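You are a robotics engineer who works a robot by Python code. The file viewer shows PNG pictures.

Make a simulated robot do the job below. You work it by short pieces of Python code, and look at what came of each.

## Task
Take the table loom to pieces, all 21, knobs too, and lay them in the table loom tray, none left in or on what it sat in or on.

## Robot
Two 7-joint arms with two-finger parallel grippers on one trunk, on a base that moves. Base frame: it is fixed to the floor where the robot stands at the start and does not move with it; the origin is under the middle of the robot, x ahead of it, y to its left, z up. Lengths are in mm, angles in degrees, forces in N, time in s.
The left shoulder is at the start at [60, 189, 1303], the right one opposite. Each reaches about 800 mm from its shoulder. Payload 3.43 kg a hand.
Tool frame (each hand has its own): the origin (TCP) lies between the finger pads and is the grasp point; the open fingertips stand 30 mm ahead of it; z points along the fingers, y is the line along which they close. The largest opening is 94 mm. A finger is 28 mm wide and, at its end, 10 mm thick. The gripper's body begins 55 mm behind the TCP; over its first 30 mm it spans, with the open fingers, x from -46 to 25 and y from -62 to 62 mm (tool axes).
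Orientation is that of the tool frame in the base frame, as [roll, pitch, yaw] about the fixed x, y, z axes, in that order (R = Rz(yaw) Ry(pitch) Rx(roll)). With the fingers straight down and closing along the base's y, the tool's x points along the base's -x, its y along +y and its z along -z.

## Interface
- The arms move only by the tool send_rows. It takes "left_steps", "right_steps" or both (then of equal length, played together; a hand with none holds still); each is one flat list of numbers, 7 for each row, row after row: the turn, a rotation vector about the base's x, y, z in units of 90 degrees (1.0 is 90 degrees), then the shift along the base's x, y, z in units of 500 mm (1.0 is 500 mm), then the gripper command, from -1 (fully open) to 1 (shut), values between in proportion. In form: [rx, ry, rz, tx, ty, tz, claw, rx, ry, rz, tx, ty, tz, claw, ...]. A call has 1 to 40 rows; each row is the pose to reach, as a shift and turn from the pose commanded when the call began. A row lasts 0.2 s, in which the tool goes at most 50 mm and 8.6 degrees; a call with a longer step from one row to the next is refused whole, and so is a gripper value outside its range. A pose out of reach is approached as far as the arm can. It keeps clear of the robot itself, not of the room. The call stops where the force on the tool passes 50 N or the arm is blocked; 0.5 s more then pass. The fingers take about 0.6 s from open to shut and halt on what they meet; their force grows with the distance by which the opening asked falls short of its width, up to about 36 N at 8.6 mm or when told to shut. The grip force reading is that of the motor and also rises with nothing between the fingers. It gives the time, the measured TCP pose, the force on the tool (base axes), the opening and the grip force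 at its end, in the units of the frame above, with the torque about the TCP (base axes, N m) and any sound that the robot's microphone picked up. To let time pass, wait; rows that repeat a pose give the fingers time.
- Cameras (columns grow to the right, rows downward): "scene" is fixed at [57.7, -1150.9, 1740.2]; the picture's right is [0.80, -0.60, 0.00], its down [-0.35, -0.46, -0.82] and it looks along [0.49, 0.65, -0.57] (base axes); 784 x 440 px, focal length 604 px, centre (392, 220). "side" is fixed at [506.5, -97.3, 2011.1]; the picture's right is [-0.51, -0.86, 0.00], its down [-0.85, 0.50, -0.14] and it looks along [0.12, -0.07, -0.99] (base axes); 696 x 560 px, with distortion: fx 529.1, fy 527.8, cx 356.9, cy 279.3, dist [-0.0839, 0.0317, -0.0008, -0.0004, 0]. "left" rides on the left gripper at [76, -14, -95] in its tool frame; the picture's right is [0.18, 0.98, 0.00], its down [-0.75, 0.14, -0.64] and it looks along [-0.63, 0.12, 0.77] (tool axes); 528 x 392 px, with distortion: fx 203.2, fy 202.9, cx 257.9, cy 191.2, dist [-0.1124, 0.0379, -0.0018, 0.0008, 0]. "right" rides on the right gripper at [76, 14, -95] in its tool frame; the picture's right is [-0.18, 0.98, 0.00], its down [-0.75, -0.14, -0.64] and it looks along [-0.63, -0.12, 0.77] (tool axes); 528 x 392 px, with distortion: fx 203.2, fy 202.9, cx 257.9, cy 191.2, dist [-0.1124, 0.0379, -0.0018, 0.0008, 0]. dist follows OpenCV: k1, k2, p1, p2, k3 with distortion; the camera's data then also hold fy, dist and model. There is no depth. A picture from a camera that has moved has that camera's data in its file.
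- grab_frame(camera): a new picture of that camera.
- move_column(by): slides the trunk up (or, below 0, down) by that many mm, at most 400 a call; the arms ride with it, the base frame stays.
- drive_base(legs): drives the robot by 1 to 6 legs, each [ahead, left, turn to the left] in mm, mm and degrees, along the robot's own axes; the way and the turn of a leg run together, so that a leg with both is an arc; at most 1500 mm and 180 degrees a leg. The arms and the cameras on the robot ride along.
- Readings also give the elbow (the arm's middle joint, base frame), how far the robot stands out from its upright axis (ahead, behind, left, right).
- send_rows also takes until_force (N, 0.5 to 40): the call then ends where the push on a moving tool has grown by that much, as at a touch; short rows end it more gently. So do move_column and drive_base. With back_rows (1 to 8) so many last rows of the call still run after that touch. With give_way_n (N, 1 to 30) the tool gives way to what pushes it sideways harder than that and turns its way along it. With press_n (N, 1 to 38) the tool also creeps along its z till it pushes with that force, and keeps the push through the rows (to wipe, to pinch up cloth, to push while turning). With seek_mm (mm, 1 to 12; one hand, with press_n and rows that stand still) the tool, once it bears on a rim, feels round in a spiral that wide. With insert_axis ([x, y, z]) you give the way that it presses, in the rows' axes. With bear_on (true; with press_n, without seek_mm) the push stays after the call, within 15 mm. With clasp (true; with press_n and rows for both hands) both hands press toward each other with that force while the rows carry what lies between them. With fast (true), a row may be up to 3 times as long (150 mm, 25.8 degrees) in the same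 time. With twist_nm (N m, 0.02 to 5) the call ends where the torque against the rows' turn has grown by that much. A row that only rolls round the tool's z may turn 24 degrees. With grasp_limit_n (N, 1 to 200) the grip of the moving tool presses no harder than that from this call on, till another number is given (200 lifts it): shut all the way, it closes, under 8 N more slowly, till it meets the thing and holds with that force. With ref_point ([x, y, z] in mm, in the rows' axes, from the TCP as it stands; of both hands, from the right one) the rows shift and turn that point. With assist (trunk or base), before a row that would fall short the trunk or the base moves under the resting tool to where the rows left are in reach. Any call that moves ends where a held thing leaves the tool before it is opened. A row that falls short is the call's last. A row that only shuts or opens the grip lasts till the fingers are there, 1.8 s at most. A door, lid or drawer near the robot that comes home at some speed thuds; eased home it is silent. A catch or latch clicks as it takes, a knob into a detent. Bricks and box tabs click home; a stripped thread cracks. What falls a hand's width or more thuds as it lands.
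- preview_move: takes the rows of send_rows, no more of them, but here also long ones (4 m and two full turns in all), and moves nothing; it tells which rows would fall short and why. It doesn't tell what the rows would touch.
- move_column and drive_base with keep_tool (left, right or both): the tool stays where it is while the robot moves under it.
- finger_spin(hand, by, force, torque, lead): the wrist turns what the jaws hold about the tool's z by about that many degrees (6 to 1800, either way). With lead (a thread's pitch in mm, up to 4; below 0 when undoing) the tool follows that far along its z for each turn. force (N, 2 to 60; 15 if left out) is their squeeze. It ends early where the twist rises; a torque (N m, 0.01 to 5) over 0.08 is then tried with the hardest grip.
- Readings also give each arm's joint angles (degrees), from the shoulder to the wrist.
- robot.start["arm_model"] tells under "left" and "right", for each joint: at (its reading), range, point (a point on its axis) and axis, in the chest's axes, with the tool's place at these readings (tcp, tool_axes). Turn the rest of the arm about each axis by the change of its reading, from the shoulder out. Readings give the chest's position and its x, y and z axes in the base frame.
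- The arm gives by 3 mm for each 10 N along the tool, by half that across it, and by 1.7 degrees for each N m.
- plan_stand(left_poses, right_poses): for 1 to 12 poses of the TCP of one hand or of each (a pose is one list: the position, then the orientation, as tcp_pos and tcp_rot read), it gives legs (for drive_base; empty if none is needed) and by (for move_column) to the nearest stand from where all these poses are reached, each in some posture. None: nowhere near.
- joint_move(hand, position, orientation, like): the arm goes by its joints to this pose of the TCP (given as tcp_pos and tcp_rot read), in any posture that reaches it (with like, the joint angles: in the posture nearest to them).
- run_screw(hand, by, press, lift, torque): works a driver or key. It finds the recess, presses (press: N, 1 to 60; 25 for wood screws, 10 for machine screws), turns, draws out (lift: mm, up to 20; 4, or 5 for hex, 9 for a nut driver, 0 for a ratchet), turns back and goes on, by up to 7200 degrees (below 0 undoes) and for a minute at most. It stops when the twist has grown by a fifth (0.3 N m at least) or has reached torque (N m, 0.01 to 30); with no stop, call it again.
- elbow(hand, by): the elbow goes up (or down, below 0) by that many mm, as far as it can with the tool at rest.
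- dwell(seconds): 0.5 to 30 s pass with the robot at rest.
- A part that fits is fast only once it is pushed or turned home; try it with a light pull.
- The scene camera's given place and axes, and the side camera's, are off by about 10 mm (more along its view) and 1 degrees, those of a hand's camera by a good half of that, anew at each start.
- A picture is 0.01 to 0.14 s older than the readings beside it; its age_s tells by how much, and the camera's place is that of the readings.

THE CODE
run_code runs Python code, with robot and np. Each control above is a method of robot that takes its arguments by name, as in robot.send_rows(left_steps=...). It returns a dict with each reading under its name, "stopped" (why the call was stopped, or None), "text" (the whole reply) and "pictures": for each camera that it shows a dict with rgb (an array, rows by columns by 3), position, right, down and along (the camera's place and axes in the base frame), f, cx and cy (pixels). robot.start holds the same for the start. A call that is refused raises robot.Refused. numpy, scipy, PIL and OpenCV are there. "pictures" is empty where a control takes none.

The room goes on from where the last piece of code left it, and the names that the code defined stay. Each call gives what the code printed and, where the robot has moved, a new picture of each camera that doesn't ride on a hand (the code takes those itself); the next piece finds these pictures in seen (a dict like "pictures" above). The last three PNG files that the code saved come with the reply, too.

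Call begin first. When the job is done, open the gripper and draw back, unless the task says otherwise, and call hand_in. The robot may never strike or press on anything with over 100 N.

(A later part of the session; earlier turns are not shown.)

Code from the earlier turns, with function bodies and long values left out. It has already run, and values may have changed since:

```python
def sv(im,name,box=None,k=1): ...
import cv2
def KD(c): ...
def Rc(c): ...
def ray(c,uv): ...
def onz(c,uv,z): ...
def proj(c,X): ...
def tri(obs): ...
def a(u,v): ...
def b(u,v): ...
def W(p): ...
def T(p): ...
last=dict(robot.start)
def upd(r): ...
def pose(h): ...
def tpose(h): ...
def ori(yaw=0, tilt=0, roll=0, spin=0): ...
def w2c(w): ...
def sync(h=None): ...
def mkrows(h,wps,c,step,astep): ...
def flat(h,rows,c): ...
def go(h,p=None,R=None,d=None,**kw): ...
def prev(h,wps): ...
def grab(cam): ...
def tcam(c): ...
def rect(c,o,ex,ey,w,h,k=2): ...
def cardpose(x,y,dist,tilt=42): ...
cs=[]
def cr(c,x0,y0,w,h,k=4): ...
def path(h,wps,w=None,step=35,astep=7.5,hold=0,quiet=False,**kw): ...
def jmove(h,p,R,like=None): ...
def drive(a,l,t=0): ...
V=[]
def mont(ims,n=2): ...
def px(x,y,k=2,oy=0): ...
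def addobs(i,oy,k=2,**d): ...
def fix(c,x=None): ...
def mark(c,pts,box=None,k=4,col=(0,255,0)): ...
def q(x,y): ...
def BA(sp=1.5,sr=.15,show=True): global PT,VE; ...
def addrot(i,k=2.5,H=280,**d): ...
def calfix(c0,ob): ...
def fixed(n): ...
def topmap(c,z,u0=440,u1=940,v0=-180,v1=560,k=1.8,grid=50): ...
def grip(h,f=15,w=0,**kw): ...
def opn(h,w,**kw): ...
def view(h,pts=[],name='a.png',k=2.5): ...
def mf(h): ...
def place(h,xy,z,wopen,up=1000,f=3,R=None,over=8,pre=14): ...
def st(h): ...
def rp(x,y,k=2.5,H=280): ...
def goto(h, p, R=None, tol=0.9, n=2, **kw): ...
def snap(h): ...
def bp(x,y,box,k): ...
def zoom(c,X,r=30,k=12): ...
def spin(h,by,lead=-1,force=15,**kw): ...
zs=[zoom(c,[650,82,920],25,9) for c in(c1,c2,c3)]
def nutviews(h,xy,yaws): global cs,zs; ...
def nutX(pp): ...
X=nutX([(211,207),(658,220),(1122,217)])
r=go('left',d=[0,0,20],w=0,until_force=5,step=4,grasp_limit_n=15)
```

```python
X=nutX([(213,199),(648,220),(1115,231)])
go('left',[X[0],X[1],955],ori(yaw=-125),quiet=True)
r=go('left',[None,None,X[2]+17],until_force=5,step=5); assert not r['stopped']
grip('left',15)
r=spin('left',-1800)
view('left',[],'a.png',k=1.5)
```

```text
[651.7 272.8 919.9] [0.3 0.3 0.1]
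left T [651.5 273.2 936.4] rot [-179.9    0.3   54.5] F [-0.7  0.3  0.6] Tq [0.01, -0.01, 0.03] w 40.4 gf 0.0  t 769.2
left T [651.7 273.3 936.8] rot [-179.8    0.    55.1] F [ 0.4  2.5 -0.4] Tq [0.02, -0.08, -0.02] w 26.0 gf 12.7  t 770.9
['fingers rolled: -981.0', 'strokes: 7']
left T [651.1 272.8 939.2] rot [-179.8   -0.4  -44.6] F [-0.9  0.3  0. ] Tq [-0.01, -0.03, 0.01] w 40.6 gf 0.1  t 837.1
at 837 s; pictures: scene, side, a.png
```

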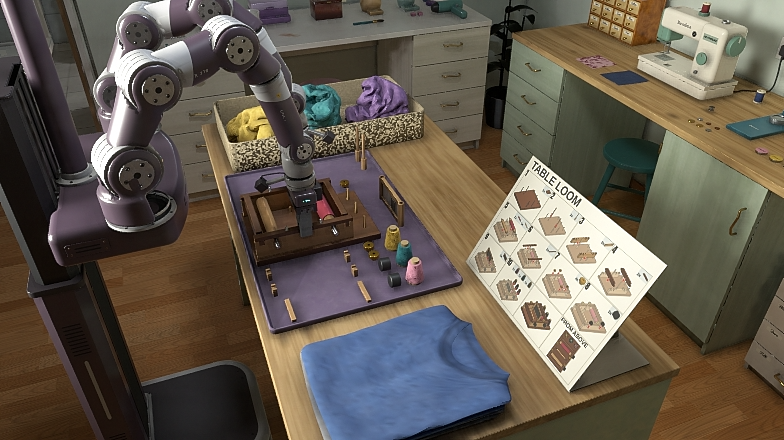

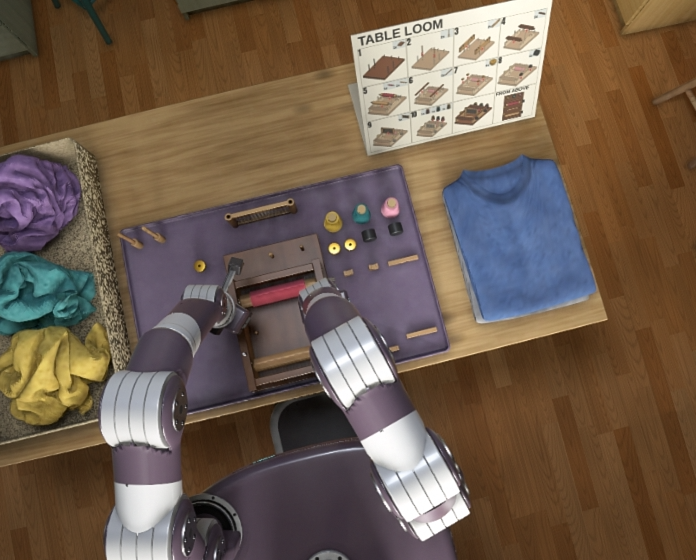

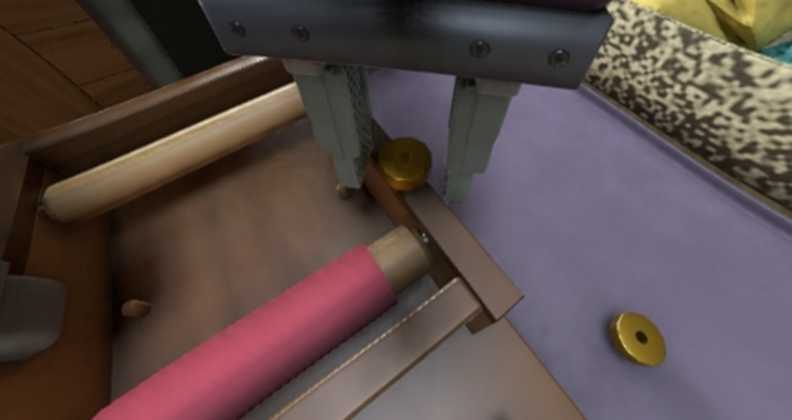

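```python
r=spin('left',-1440)
if r['stopped'] and 'come off' in r['stopped']:
    r=go('left',d=[0,0,20],w=0,until_force=5,step=4,grasp_limit_n=15); assert not r['stopped']
    go('left',[None,None,985],quiet=True)
    path('left',[([690,350,985],ori(yaw=70)),([790,400,950],ori())],quiet=True)
    assert place('left',(790,400),860,36,up=965,over=5)
view('left',[],'a.png',k=2)
```

```text
['fingers rolled: -540.0', 'strokes: 4', 'stopped: it has come off its thread and is still held']
left T [651.  273.8 946.5] rot [179.7  -0.3 -44.7] F [ 1.3 -0.6 -0.1] Tq [0.02, -0.02, -0.01] w 24.6 gf 13.7 STOP t 878.7
left T [650.4 273.  966.3] rot [179.7  -0.2 -44.8] F [ 0.7 -0.8 -0.1] Tq [0.03, 0.02, 0.04] w 24.6 gf 14.3  t 880.2
  >> ["stopped in row 7 (left hand): the force on the tool changed by as much as was asked; the commanded pose now lies on the row's line, as far along as the tool got"]
left T [788.3 398.6 857.1] rot [-179.8    0.  -179.9] F [ 0.  -0.1  0.3] Tq [-0.0, 0.01, 0.02] w 24.6 gf 13.7 STOP t 889.6
at 893 s; pictures: scene, side, a.png
```

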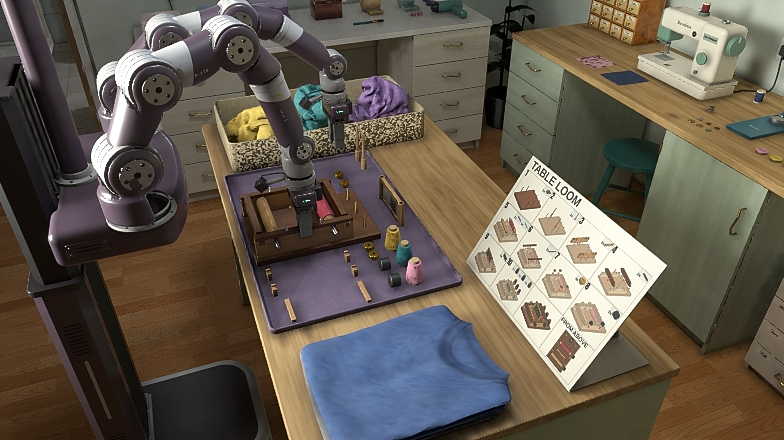

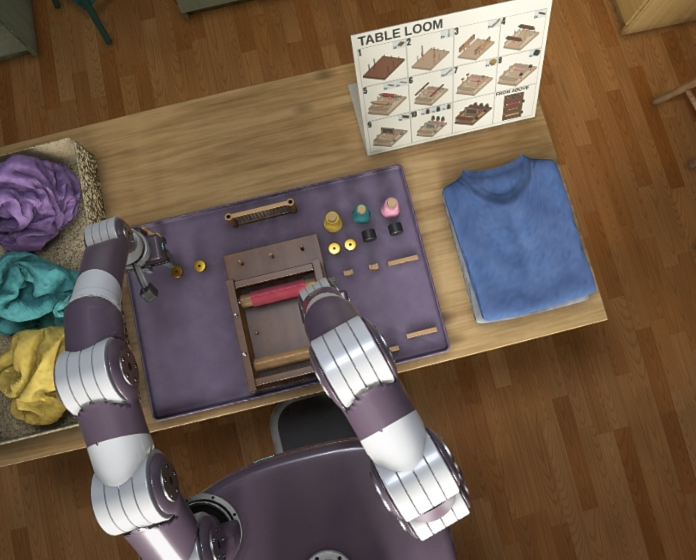

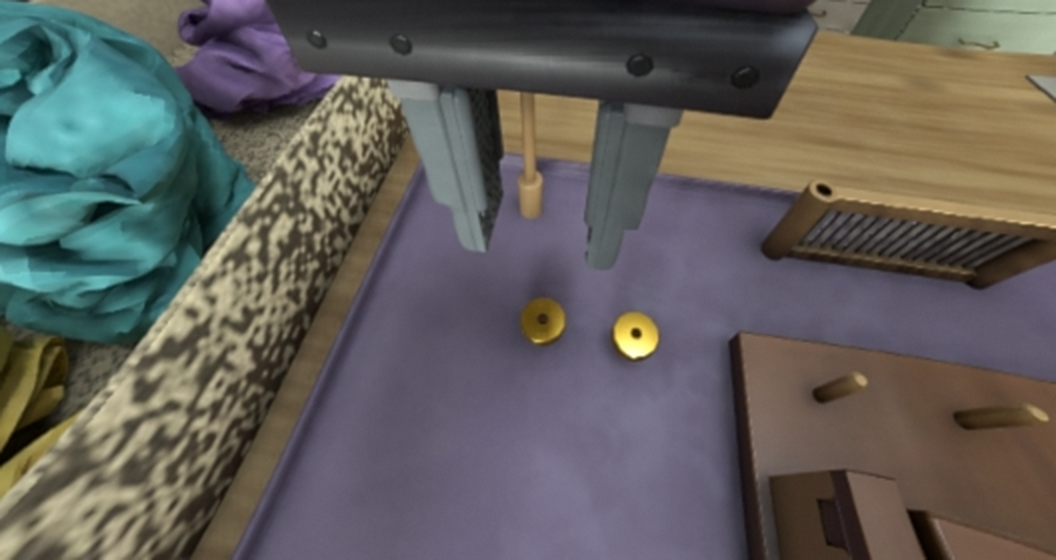

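```python
opn('right',36,quiet=True)
go('right',d=[0,0,50],step=12,quiet=True)
go('left',[600,420,1020],quiet=True)
go('right',[609,-20,975],ori(yaw=90),w=94,quiet=True)
go('right',[609,0,915],ori(yaw=90,tilt=22),hold=2)
c=snap('right')
im=rect(c,[470,76,930],[1,0,0],[0,0,-1],340,115,4)
for z in range(830,930,10): cv2.putText(im,str(z),(0,(930-z)*4+4),0,.4,(255,255,255),1); [cv2.circle(im,((u-470)*4,(930-z)*4),1,(0,255,0),-1) for u in range(490,800,20)]
sv(im,'a.png')
im=rect(fix(V[13]),[470,76,930],[1,0,0],[0,0,-1],340,115,4)
for z in range(830,930,10): cv2.putText(im,str(z),(0,(930-z)*4+4),0,.4,(255,255,255),1); [cv2.circle(im,((u-470)*4,(930-z)*4),1,(0,255,0),-1) for u in range(490,800,20)]
sv(im,'b.png')
go('right',[609,-20,975],ori(yaw=90),quiet=True)
```

```text
right T [609.3  -1.6 914.5] rot [179.7  21.7 -90.5] F [ 0.3 -0.   0.7] Tq [0.04, 0.0, 0.0] w 93.7 gf 0.0  t 900.8
at 902 s; pictures: scene, side, a.png, b.png
```

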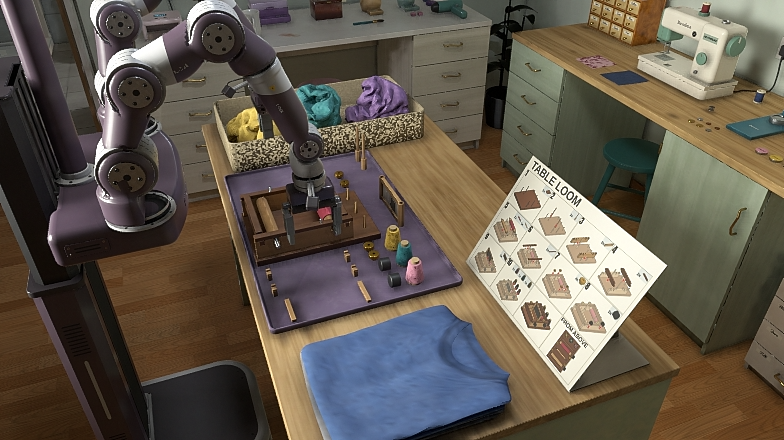

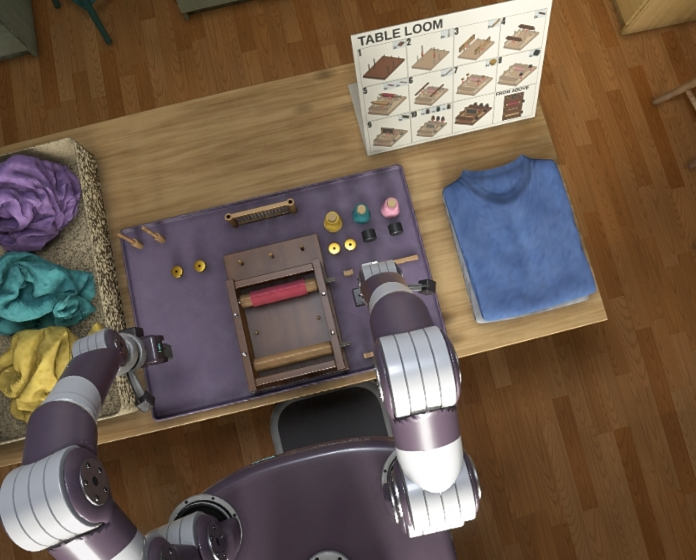

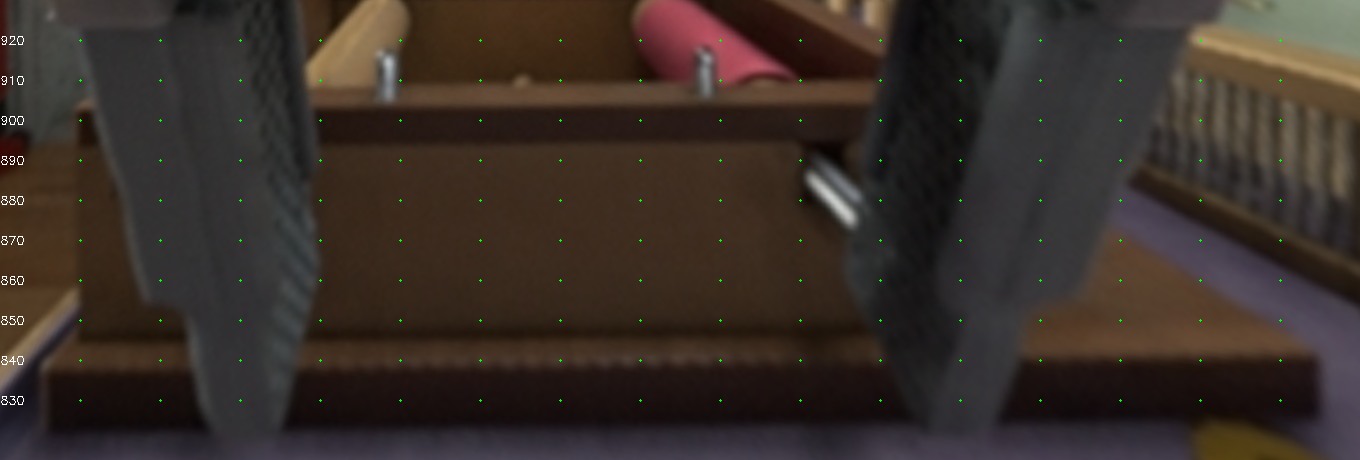

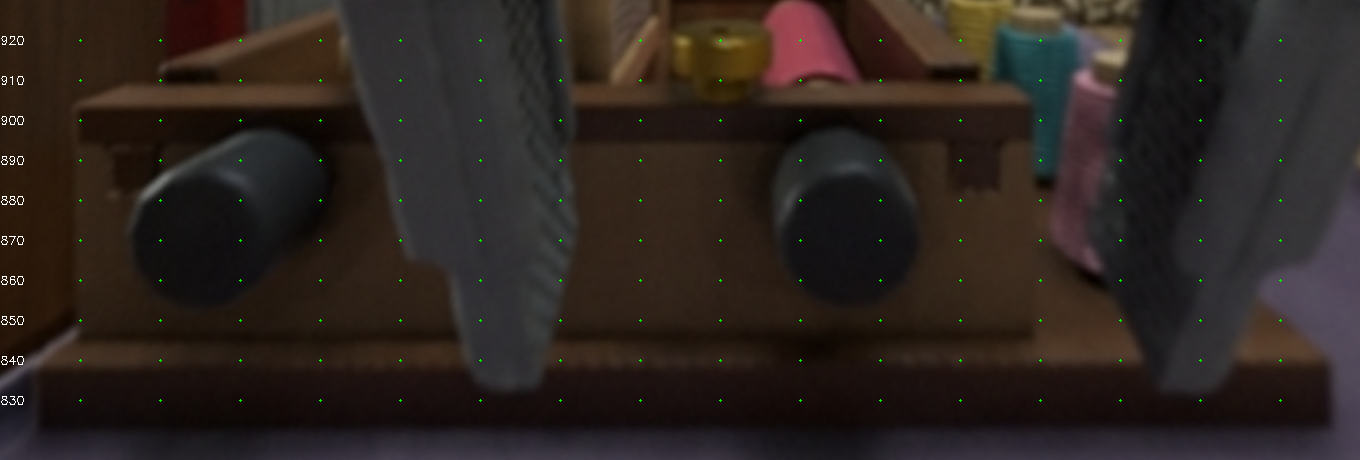

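```python
go('right',[608.5,82.5,975],ori(),w=30,quiet=True)
go('right',[608.5,82.5,950],hold=1)
c=view('right',[[567.3,82.5,903],[650.5,82.5,903],[608.5,75,903],[608.5,90,903]],'a.png')
r=go('right',[None,None,926],until_force=5,step=6); assert not r['stopped']
grip('right',22)
r=go('right',d=[0,0,8],until_force=6,step=2,hold=2);print(mf('right'))
view('right',[],'b.png',k=2)
c=fixed('scene');sv(c['rgb'],'c.png',(230,160,400,280),6)
```

```text
right T [610.1  81.9 949. ] rot [179.8  -0.2 180. ] F [ 0.2 -0.2  0.1] Tq [0.02, 0.02, 0.01] w 29.3 gf 0.0  t 905.6
right T [609.6  84.1 923.8] rot [179.9  -0.2 180. ] F [-0.6  0.   0. ] Tq [0.0, 0.0, 0.04] w 29.3 gf 0.0  t 907.0
right T [609.8  83.7 924.1] rot [180.   -0.2 180. ] F [-0.1 -0.4  3.2] Tq [0.05, -0.03, 0.02] w 14.9 gf 21.4  t 908.3
right T [609.4  81.8 932.8] rot [180.   -0.3 179.9] F [0.1 0.1 0.3] Tq [0.02, -0.0, -0.02] w 14.9 gf 21.1  t 909.7
[0.1 0.1 0. ]
at 910 s; pictures: scene, side, a.png, b.png, c.png
```

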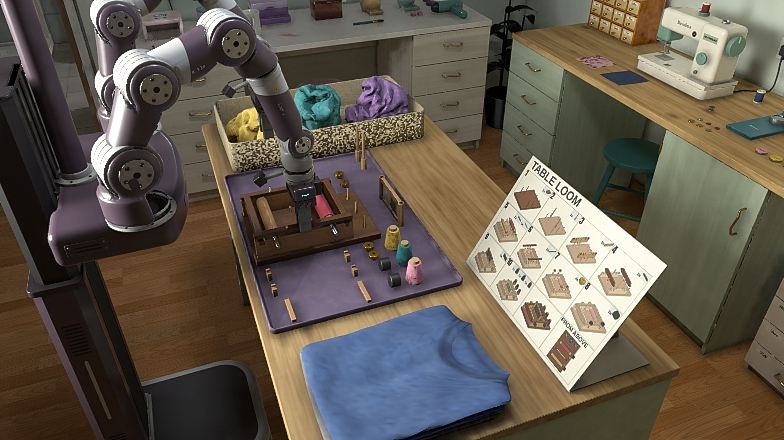

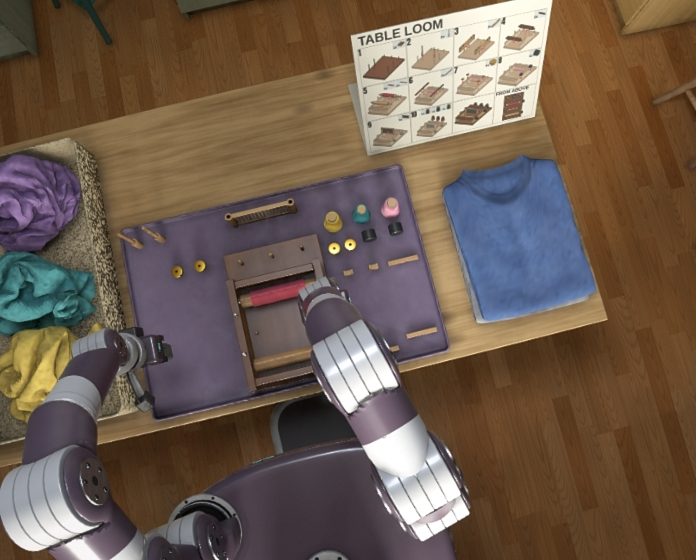

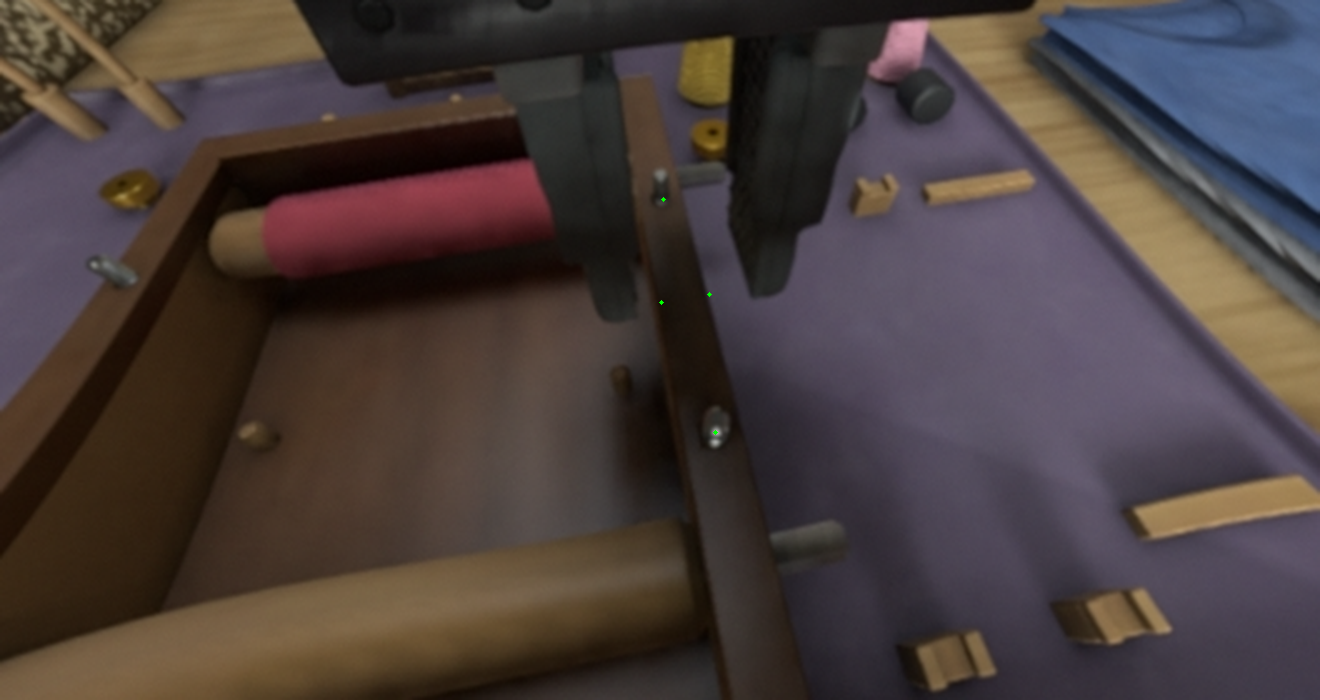

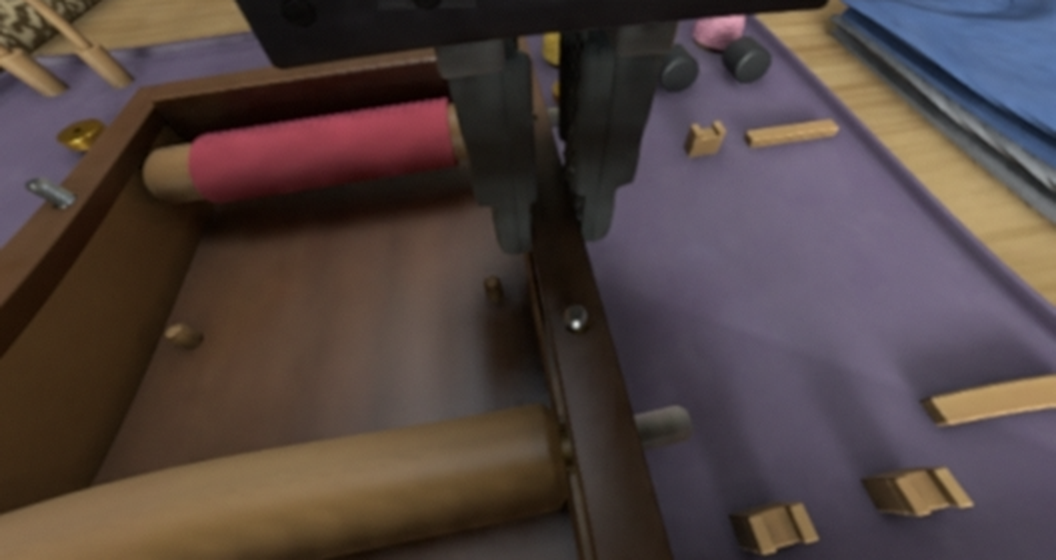

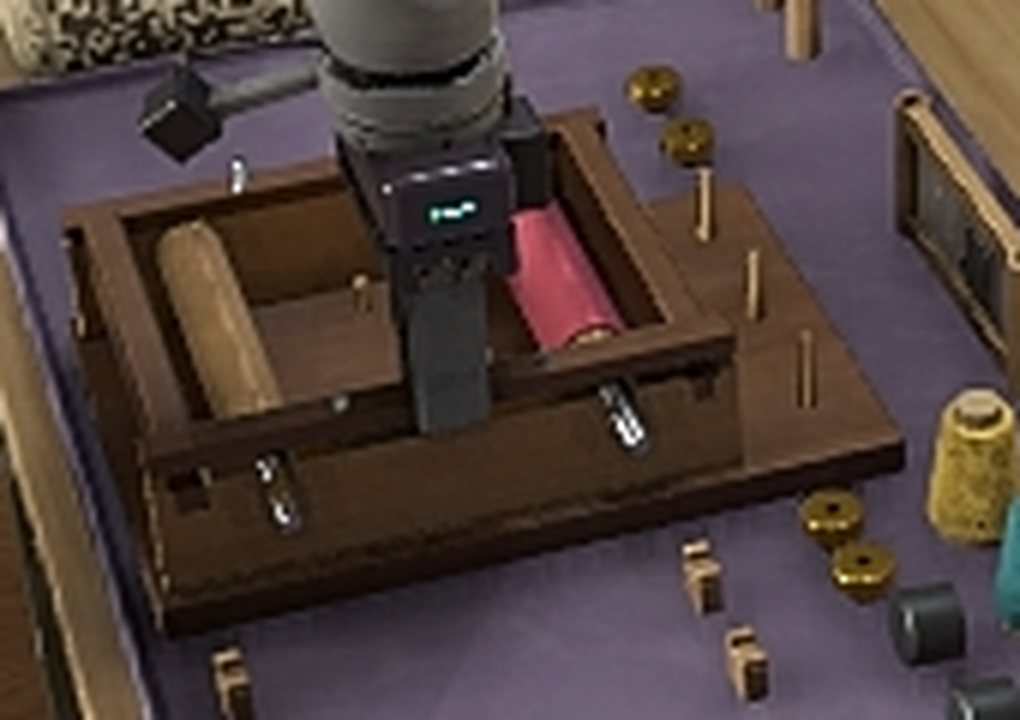

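```python
r=go('right',d=[0,0,20],until_force=6,step=3); assert not r['stopped']
go('right',[None,None,975],quiet=True)
assert place('right',(607,-124),866,26,up=975,over=10)
view('right',[],'a.png',k=2)
go('right',[608.5,271,975],ori(),w=30,quiet=True)
go('right',[608.5,271,950],hold=1)
c=view('right',[[567.5,271,903],[650.8,271,903],[608.5,263.5,903],[608.5,278.5,903]],'b.png')
```

```text
right T [608.6  82.3 952.3] rot [180.   -0.3 179.9] F [-0.8 -0.2 -1.1] Tq [0.01, -0.06, 0.02] w 14.9 gf 20.8  t 911.5
  >> ["stopped in row 7 (right hand): the force on the tool changed by as much as was asked; the commanded pose now lies on the row's line, as far along as the tool got"]
right T [ 608.3 -124.8  862.8] rot [180.   -0.3 179.8] F [ 0.2 -0.   0.1] Tq [-0.01, -0.01, 0.02] w 14.9 gf 21.1 STOP t 917.0
right T [606.4 272.5 949.8] rot [179.9   0.3 179.9] F [ 0.3 -0.5 -0.8] Tq [-0.03, -0.01, -0.01] w 30.1 gf 0.0  t 924.6
at 925 s; pictures: scene, side, a.png, b.png
```

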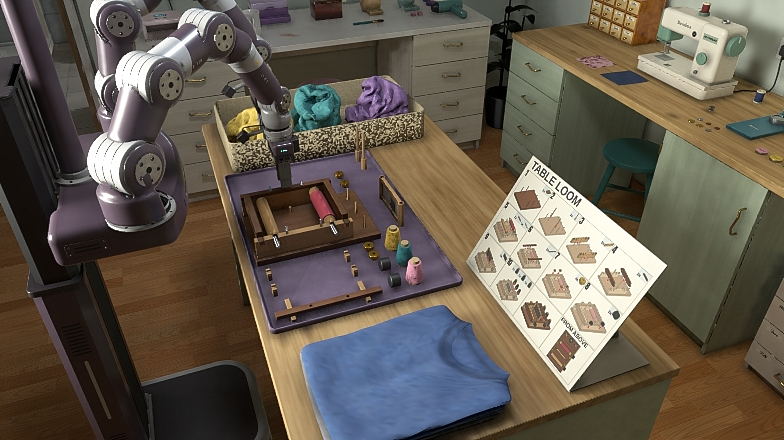

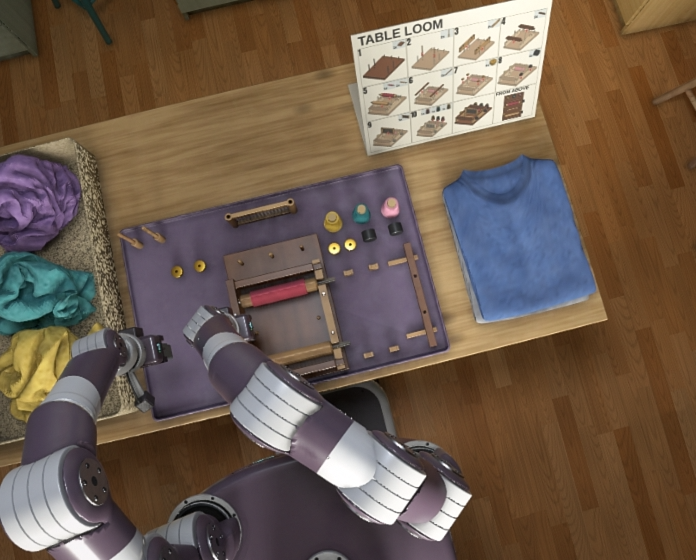

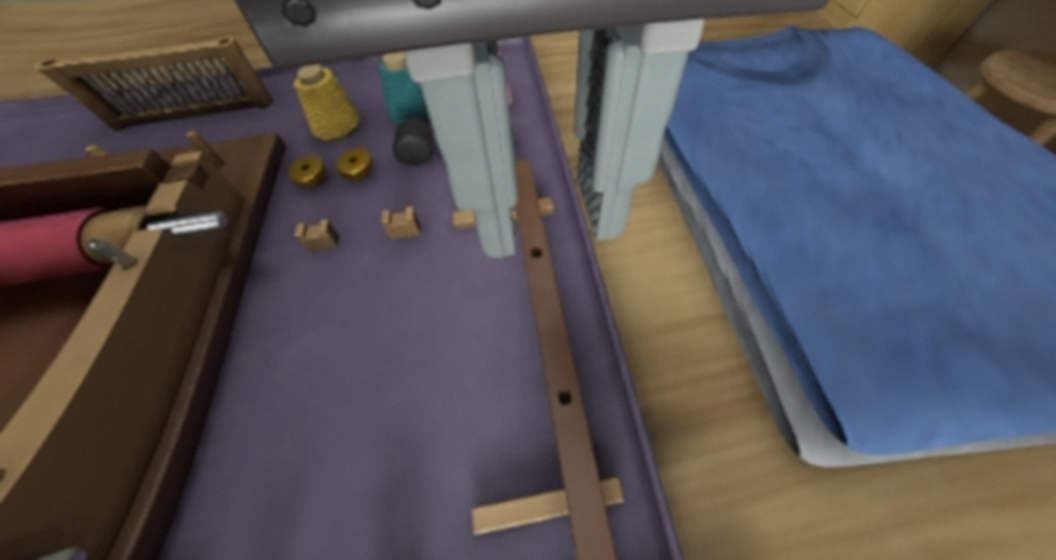

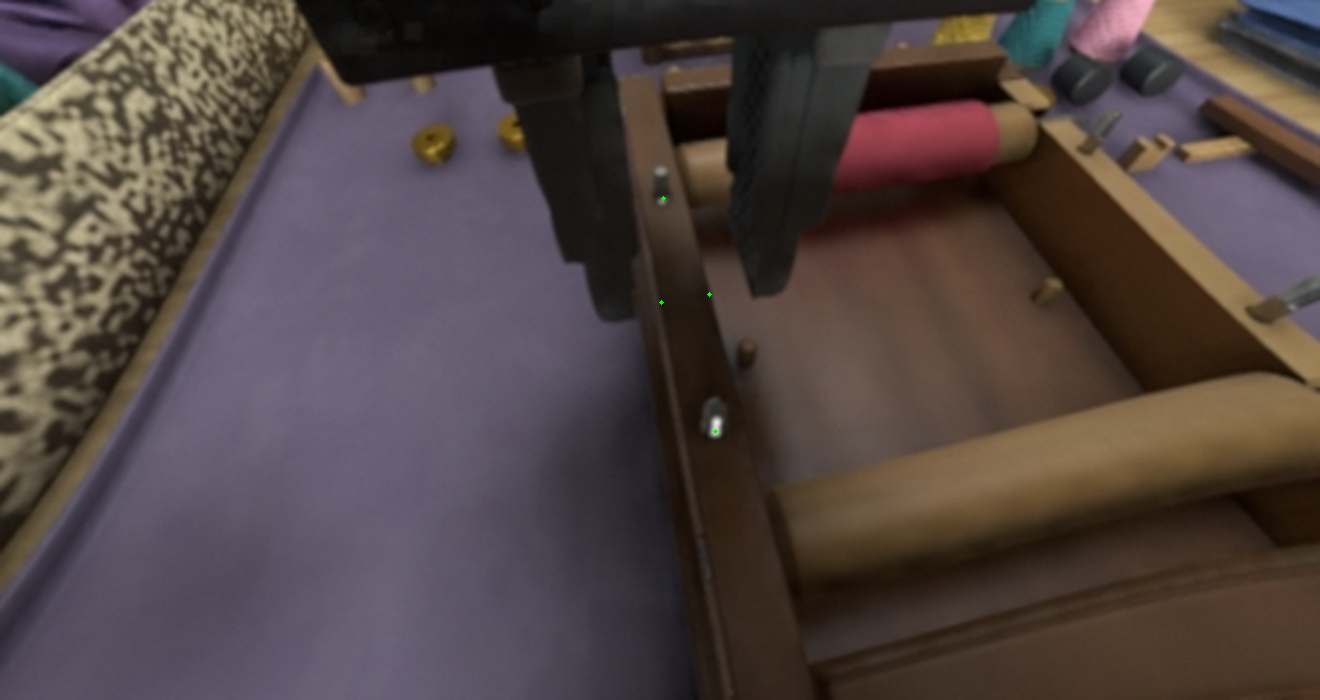

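```python
r=go('right',[609.5,271.3,925.3],until_force=5,step=6); assert not r['stopped']
grip('right',22)
r=go('right',d=[0,0,8],until_force=6,step=2,hold=2);print(mf('right'))
view('right',[],'b.png',k=2)
c=fixed('scene');sv(c['rgb'],'c.png',(230,160,400,280),6)
```

```text
right T [608.4 271.7 925.5] rot [179.9   0.3 179.9] F [ 0.1  1.1 -0.5] Tq [0.01, 0.0, 0.01] w 30.1 gf 0.0  t 926.1
right T [609.5 273.6 925.3] rot [-179.8    0.1  179.9] F [-0.8 -0.7 -0.1] Tq [-0.03, -0.02, 0.0] w 14.9 gf 21.6  t 928.0
right T [608.8 273.5 932.9] rot [-179.8    0.   179.9] F [-1.5  0.7 -0.5] Tq [0.01, 0.01, -0.02] w 14.9 gf 20.8  t 929.3
[ 0.1 -0.5 -0. ]
at 929 s; pictures: scene, side, b.png, c.png
```

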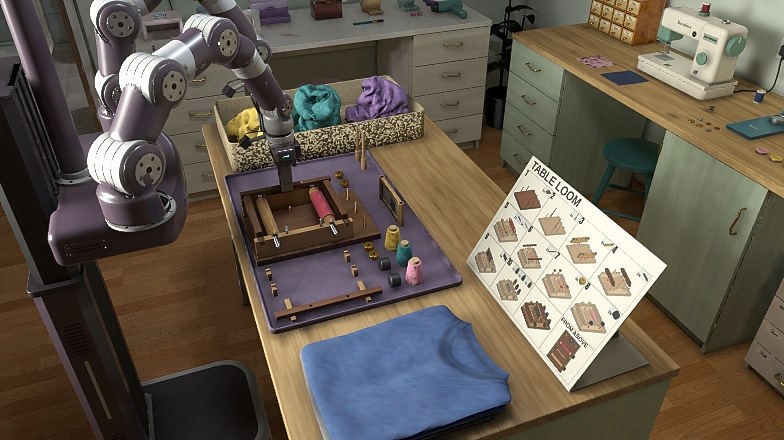

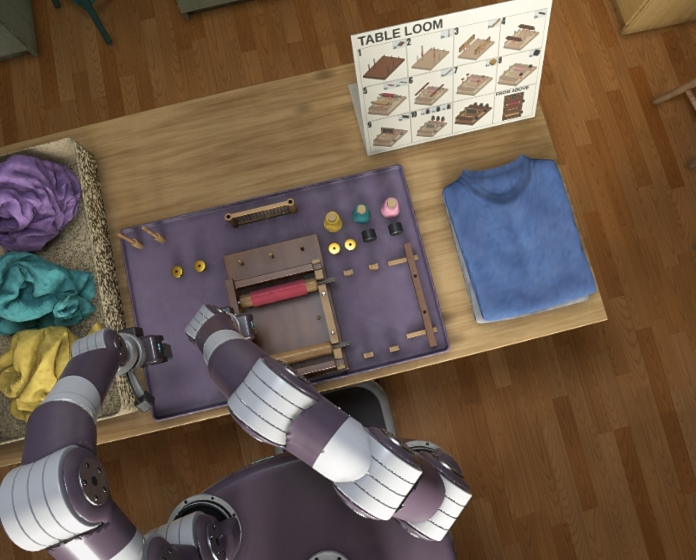

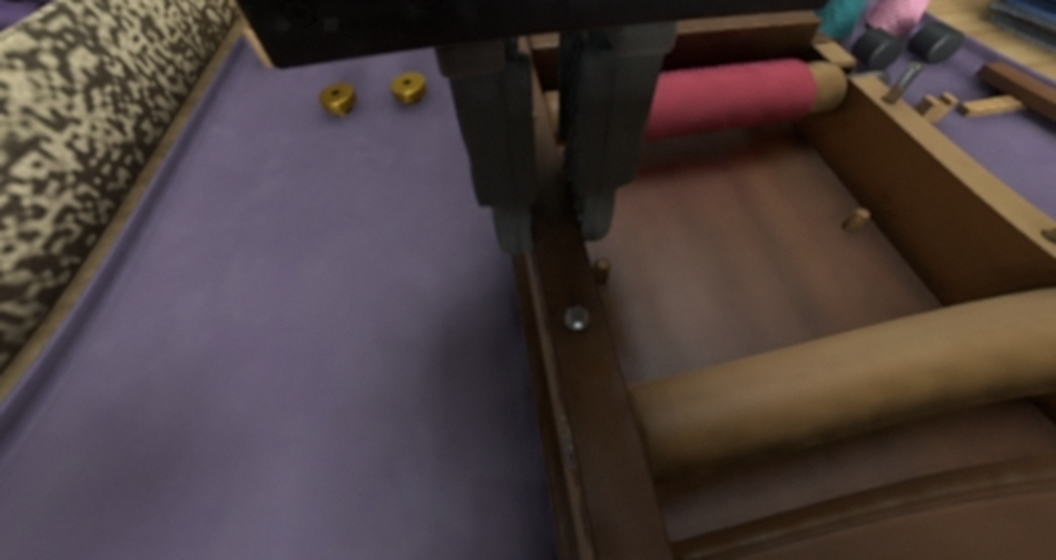

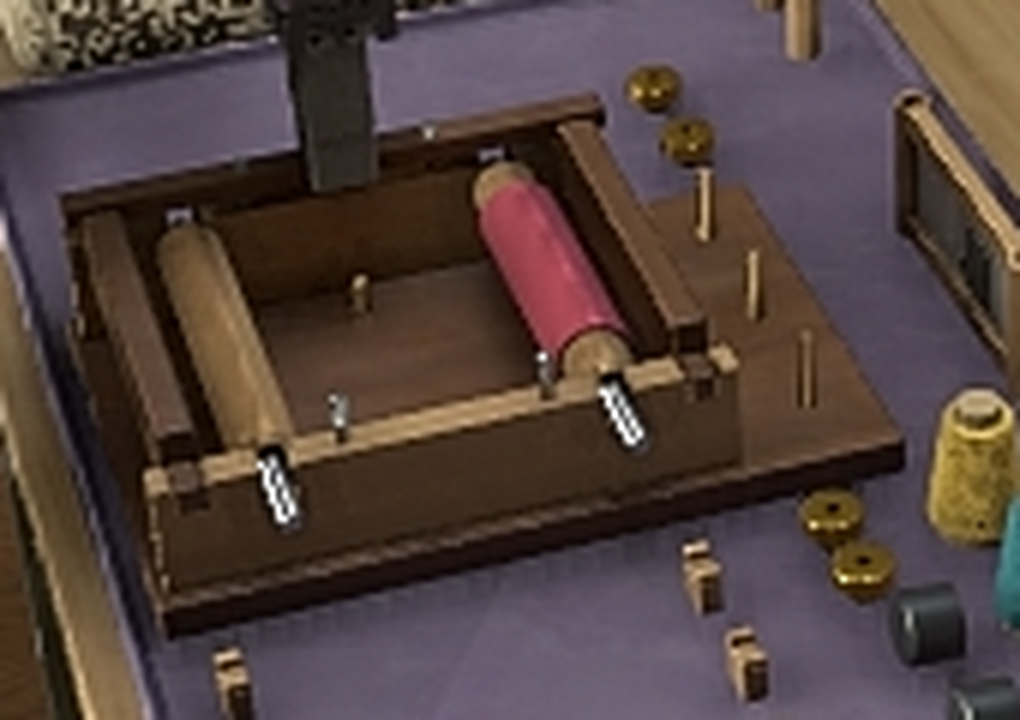

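```python
r=go('right',d=[0,0,20],until_force=6,step=3); assert not r['stopped']
go('right',[None,None,975],quiet=True)
assert place('right',(607,-89),864,24,up=975,over=8)
view('right',[],'a.png',k=2)
go('right',[580,-120,1010],quiet=True)
go('left',[713,178,1000],ori(yaw=-90),w=30,quiet=True)
go('left',[713,178,955],hold=1)
c=snap('left')
sv(np.rot90(c['rgb'][:280],2),'b.png',k=2.5)
sv(topmap(c,910,660,770,60,300,5,10),'c.png')
```

```text
right T [610.1 272.2 953.7] rot [-179.8    0.1  179.9] F [-0.3 -1.1  0.2] Tq [-0.02, 0.02, -0.02] w 14.9 gf 21.4  t 931.0
  >> ["stopped in row 7 (right hand): the force on the tool changed by as much as was asked; the commanded pose now lies on the row's line, as far along as the tool got"]
right T [606.3 -88.2 863. ] rot [179.9   0.  179.9] F [ 0.9 -0.6  0.1] Tq [0.01, 0.03, 0.02] w 14.9 gf 21.1 STOP t 938.2
left T [713.2 181.  954.6] rot [-179.9   -0.2   89.9] F [-0.3  0.1 -0.1] Tq [0.04, 0.02, 0.0] w 29.4 gf 0.1  t 947.1
at 947 s; pictures: scene, side, a.png, b.png, c.png
```

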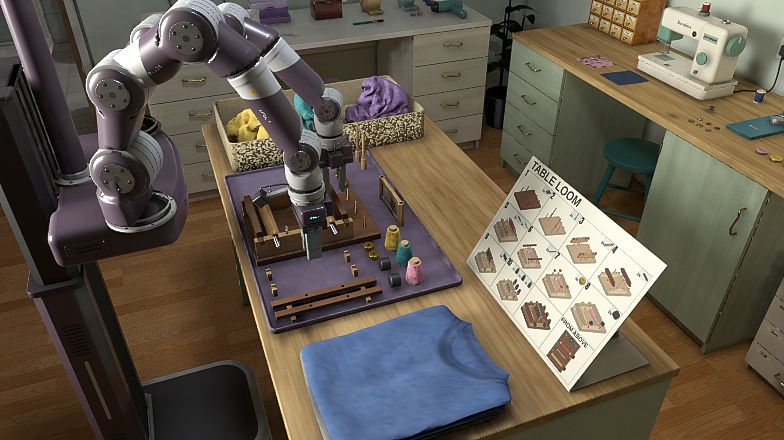

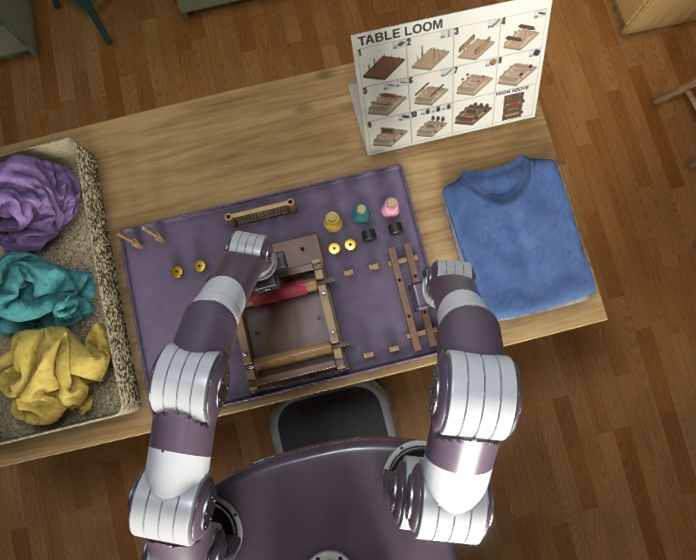

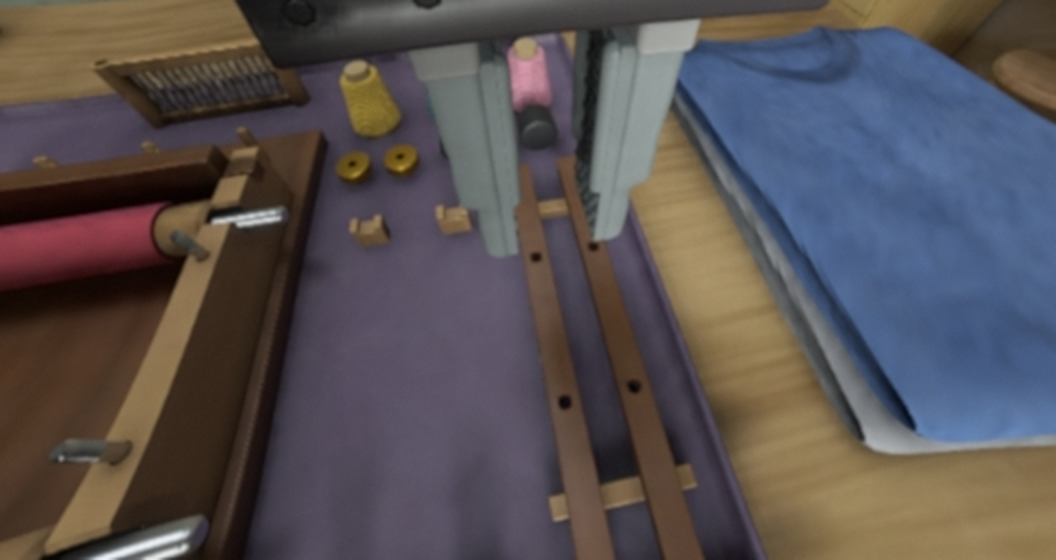

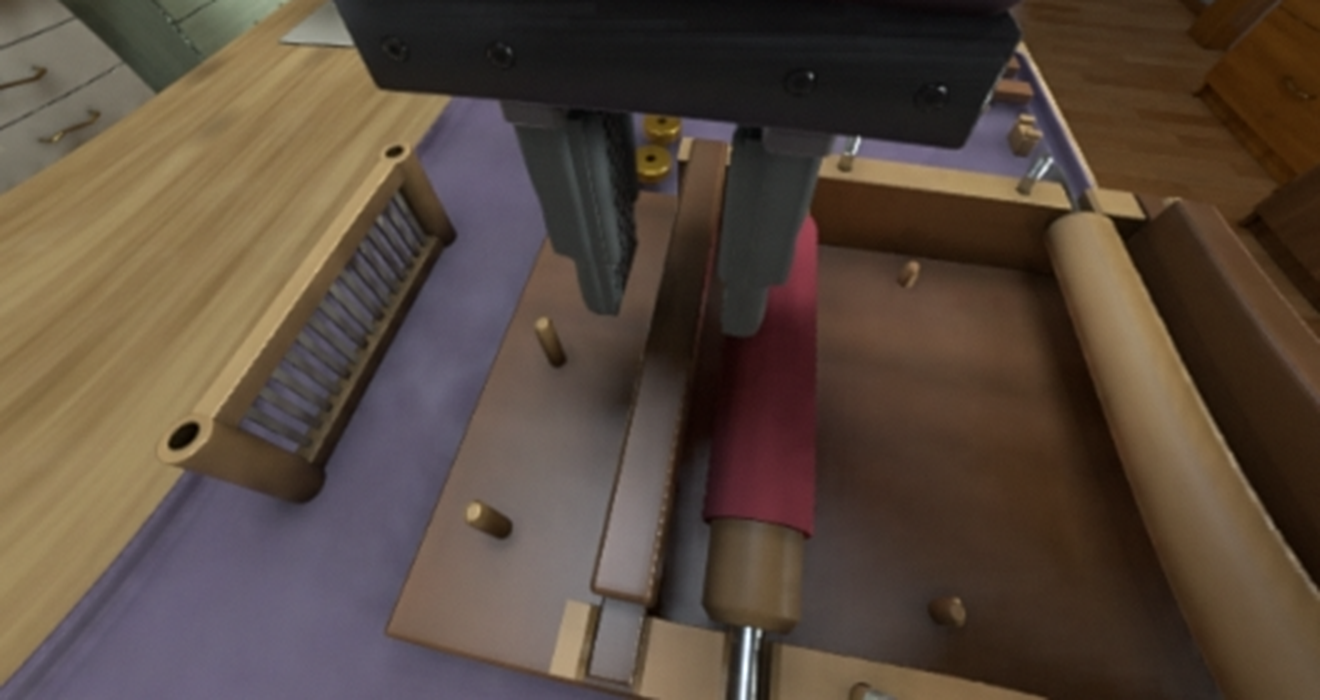

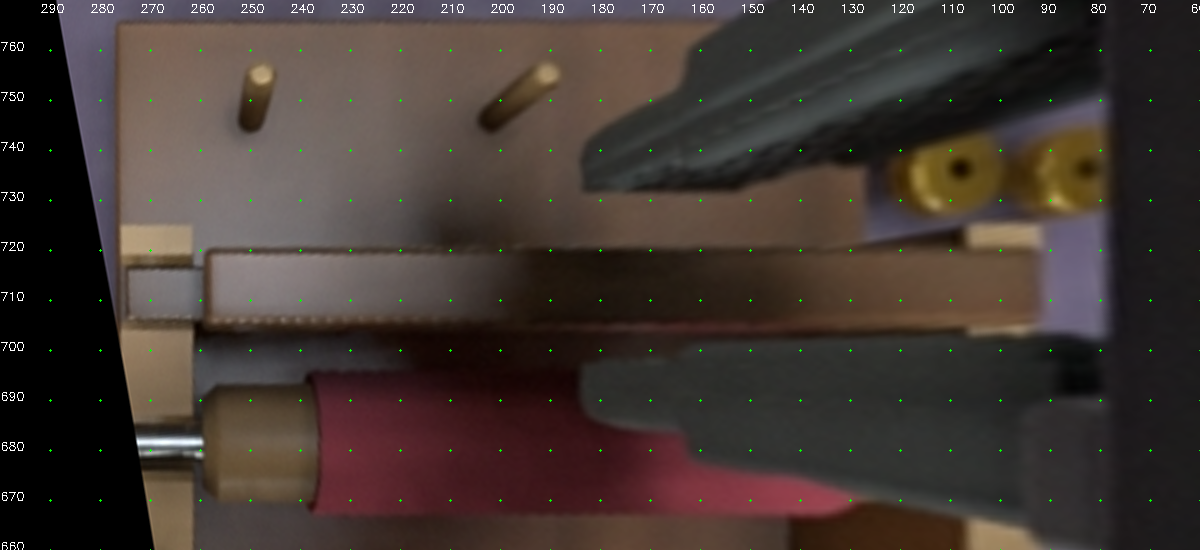

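```python
go('left',[712.4,175.7,950],w=24,hold=1,quiet=True)
r=go('left',[None,None,928],until_force=5,step=5); assert not r['stopped']
grip('left',25)
r=go('left',d=[0,0,24],until_force=6,step=2,hold=2);print(mf('left'))
view('left',[],'b.png',k=2)
c=fixed('scene');sv(c['rgb'],'c.png',(230,160,400,280),6)
```

```text
left T [712.9 178.  929.1] rot [-179.6   -0.3   89.9] F [-0.1  0.4 -1. ] Tq [0.02, 0.01, -0.02] w 25.0 gf 0.2  t 949.1
left T [713.  177.8 929.4] rot [-179.9   -0.1   90. ] F [ 0.4 -0.2 -0.6] Tq [-0.03, 0.01, 0.0] w 15.3 gf 23.7  t 950.3
left T [713.9 178.8 953. ] rot [-179.9   -0.2   90. ] F [-0.7  0.4 -0.6] Tq [0.01, -0.02, 0.0] w 15.3 gf 23.0  t 953.3
[-0.1 -0.2 -0.8]
at 953 s; pictures: scene, side, b.png, c.png
```

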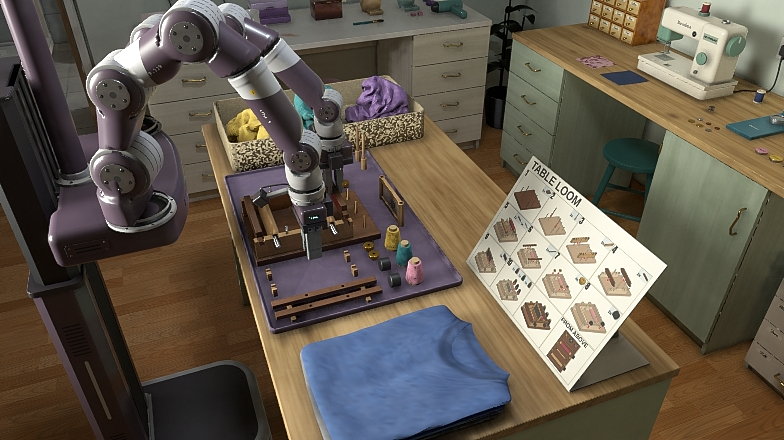

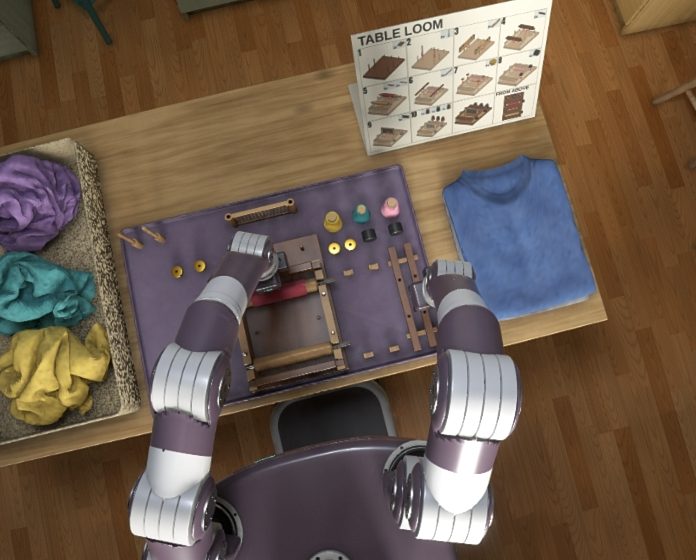

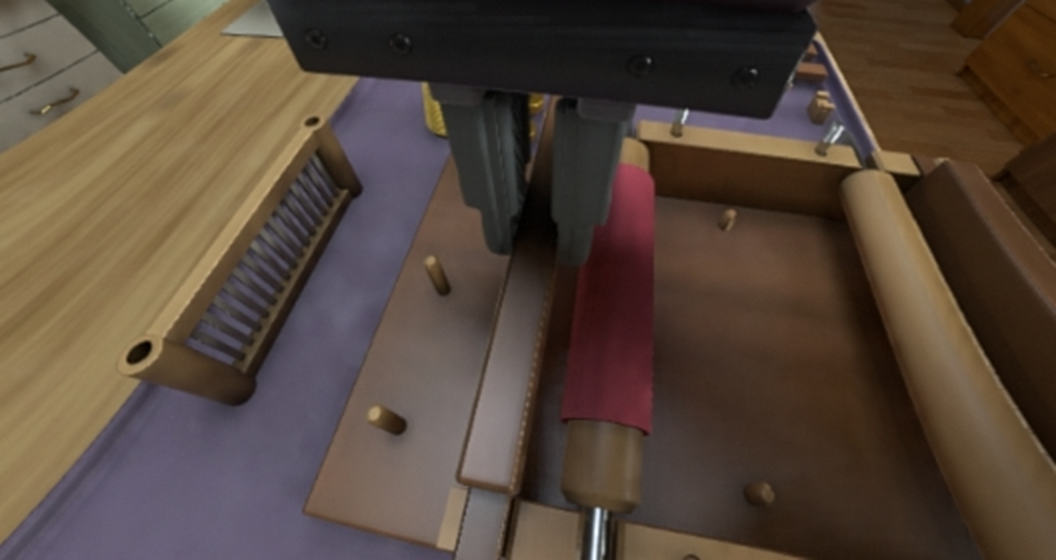

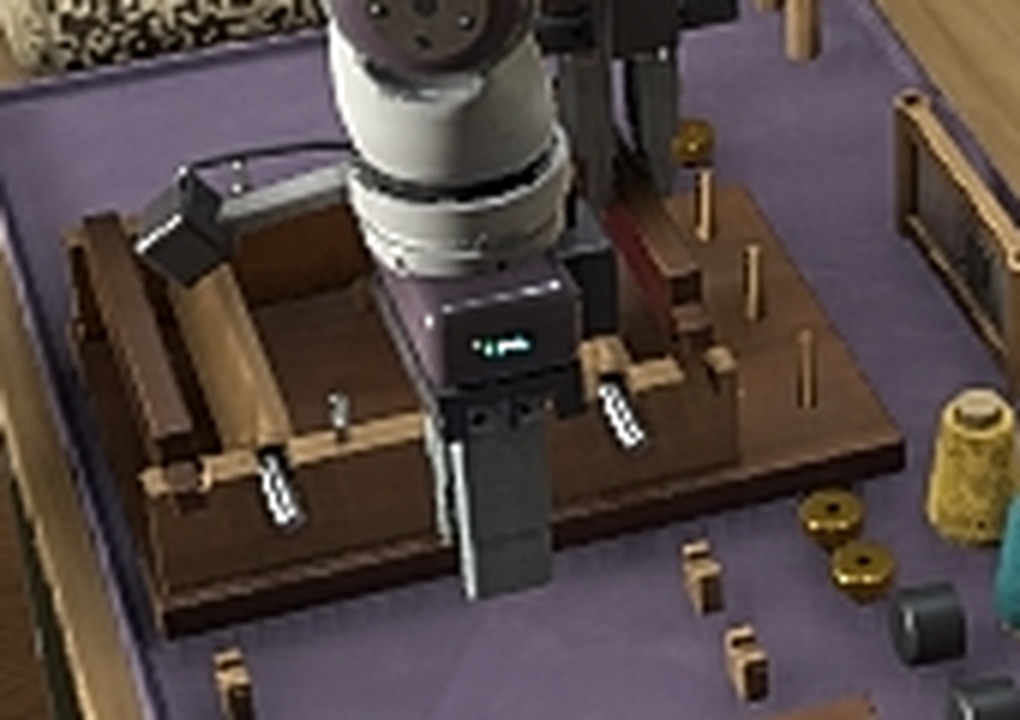

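```python
go('left',[None,None,1010],quiet=True,step=20)
path('left',[([650,350,1010],ori(yaw=-45)),([610,450,1010],ori())],quiet=True)
assert place('left',(610,450),877,27,up=1000,over=14,pre=20)
view('left',[],'a.png',k=2)
path('left',[([560,300,1000],ori(yaw=-45)),([504,176,1000],ori(yaw=-90))],quiet=True)
go('left',[504,176,955],hold=1)
c=snap('left')
sv(topmap(c,910,460,570,60,300,5,10),'c.png')
```

```text
>> ["stopped in row 9 (left hand): the force on the tool changed by as much as was asked; the commanded pose now lies on the row's line, as far along as the tool got"]
left T [609.6 451.8 878. ] rot [-179.8   -0.2  179.7] F [0.1 0.8 0.6] Tq [0.0, 0.02, -0.02] w 15.2 gf 23.1 STOP t 961.9
left T [505.5 174.7 955.9] rot [179.9  -0.1  90.4] F [ 0.4  0.  -0.5] Tq [-0.01, -0.01, 0.0] w 27.3 gf 0.1  t 969.3
at 969 s; pictures: scene, side, a.png, c.png
```

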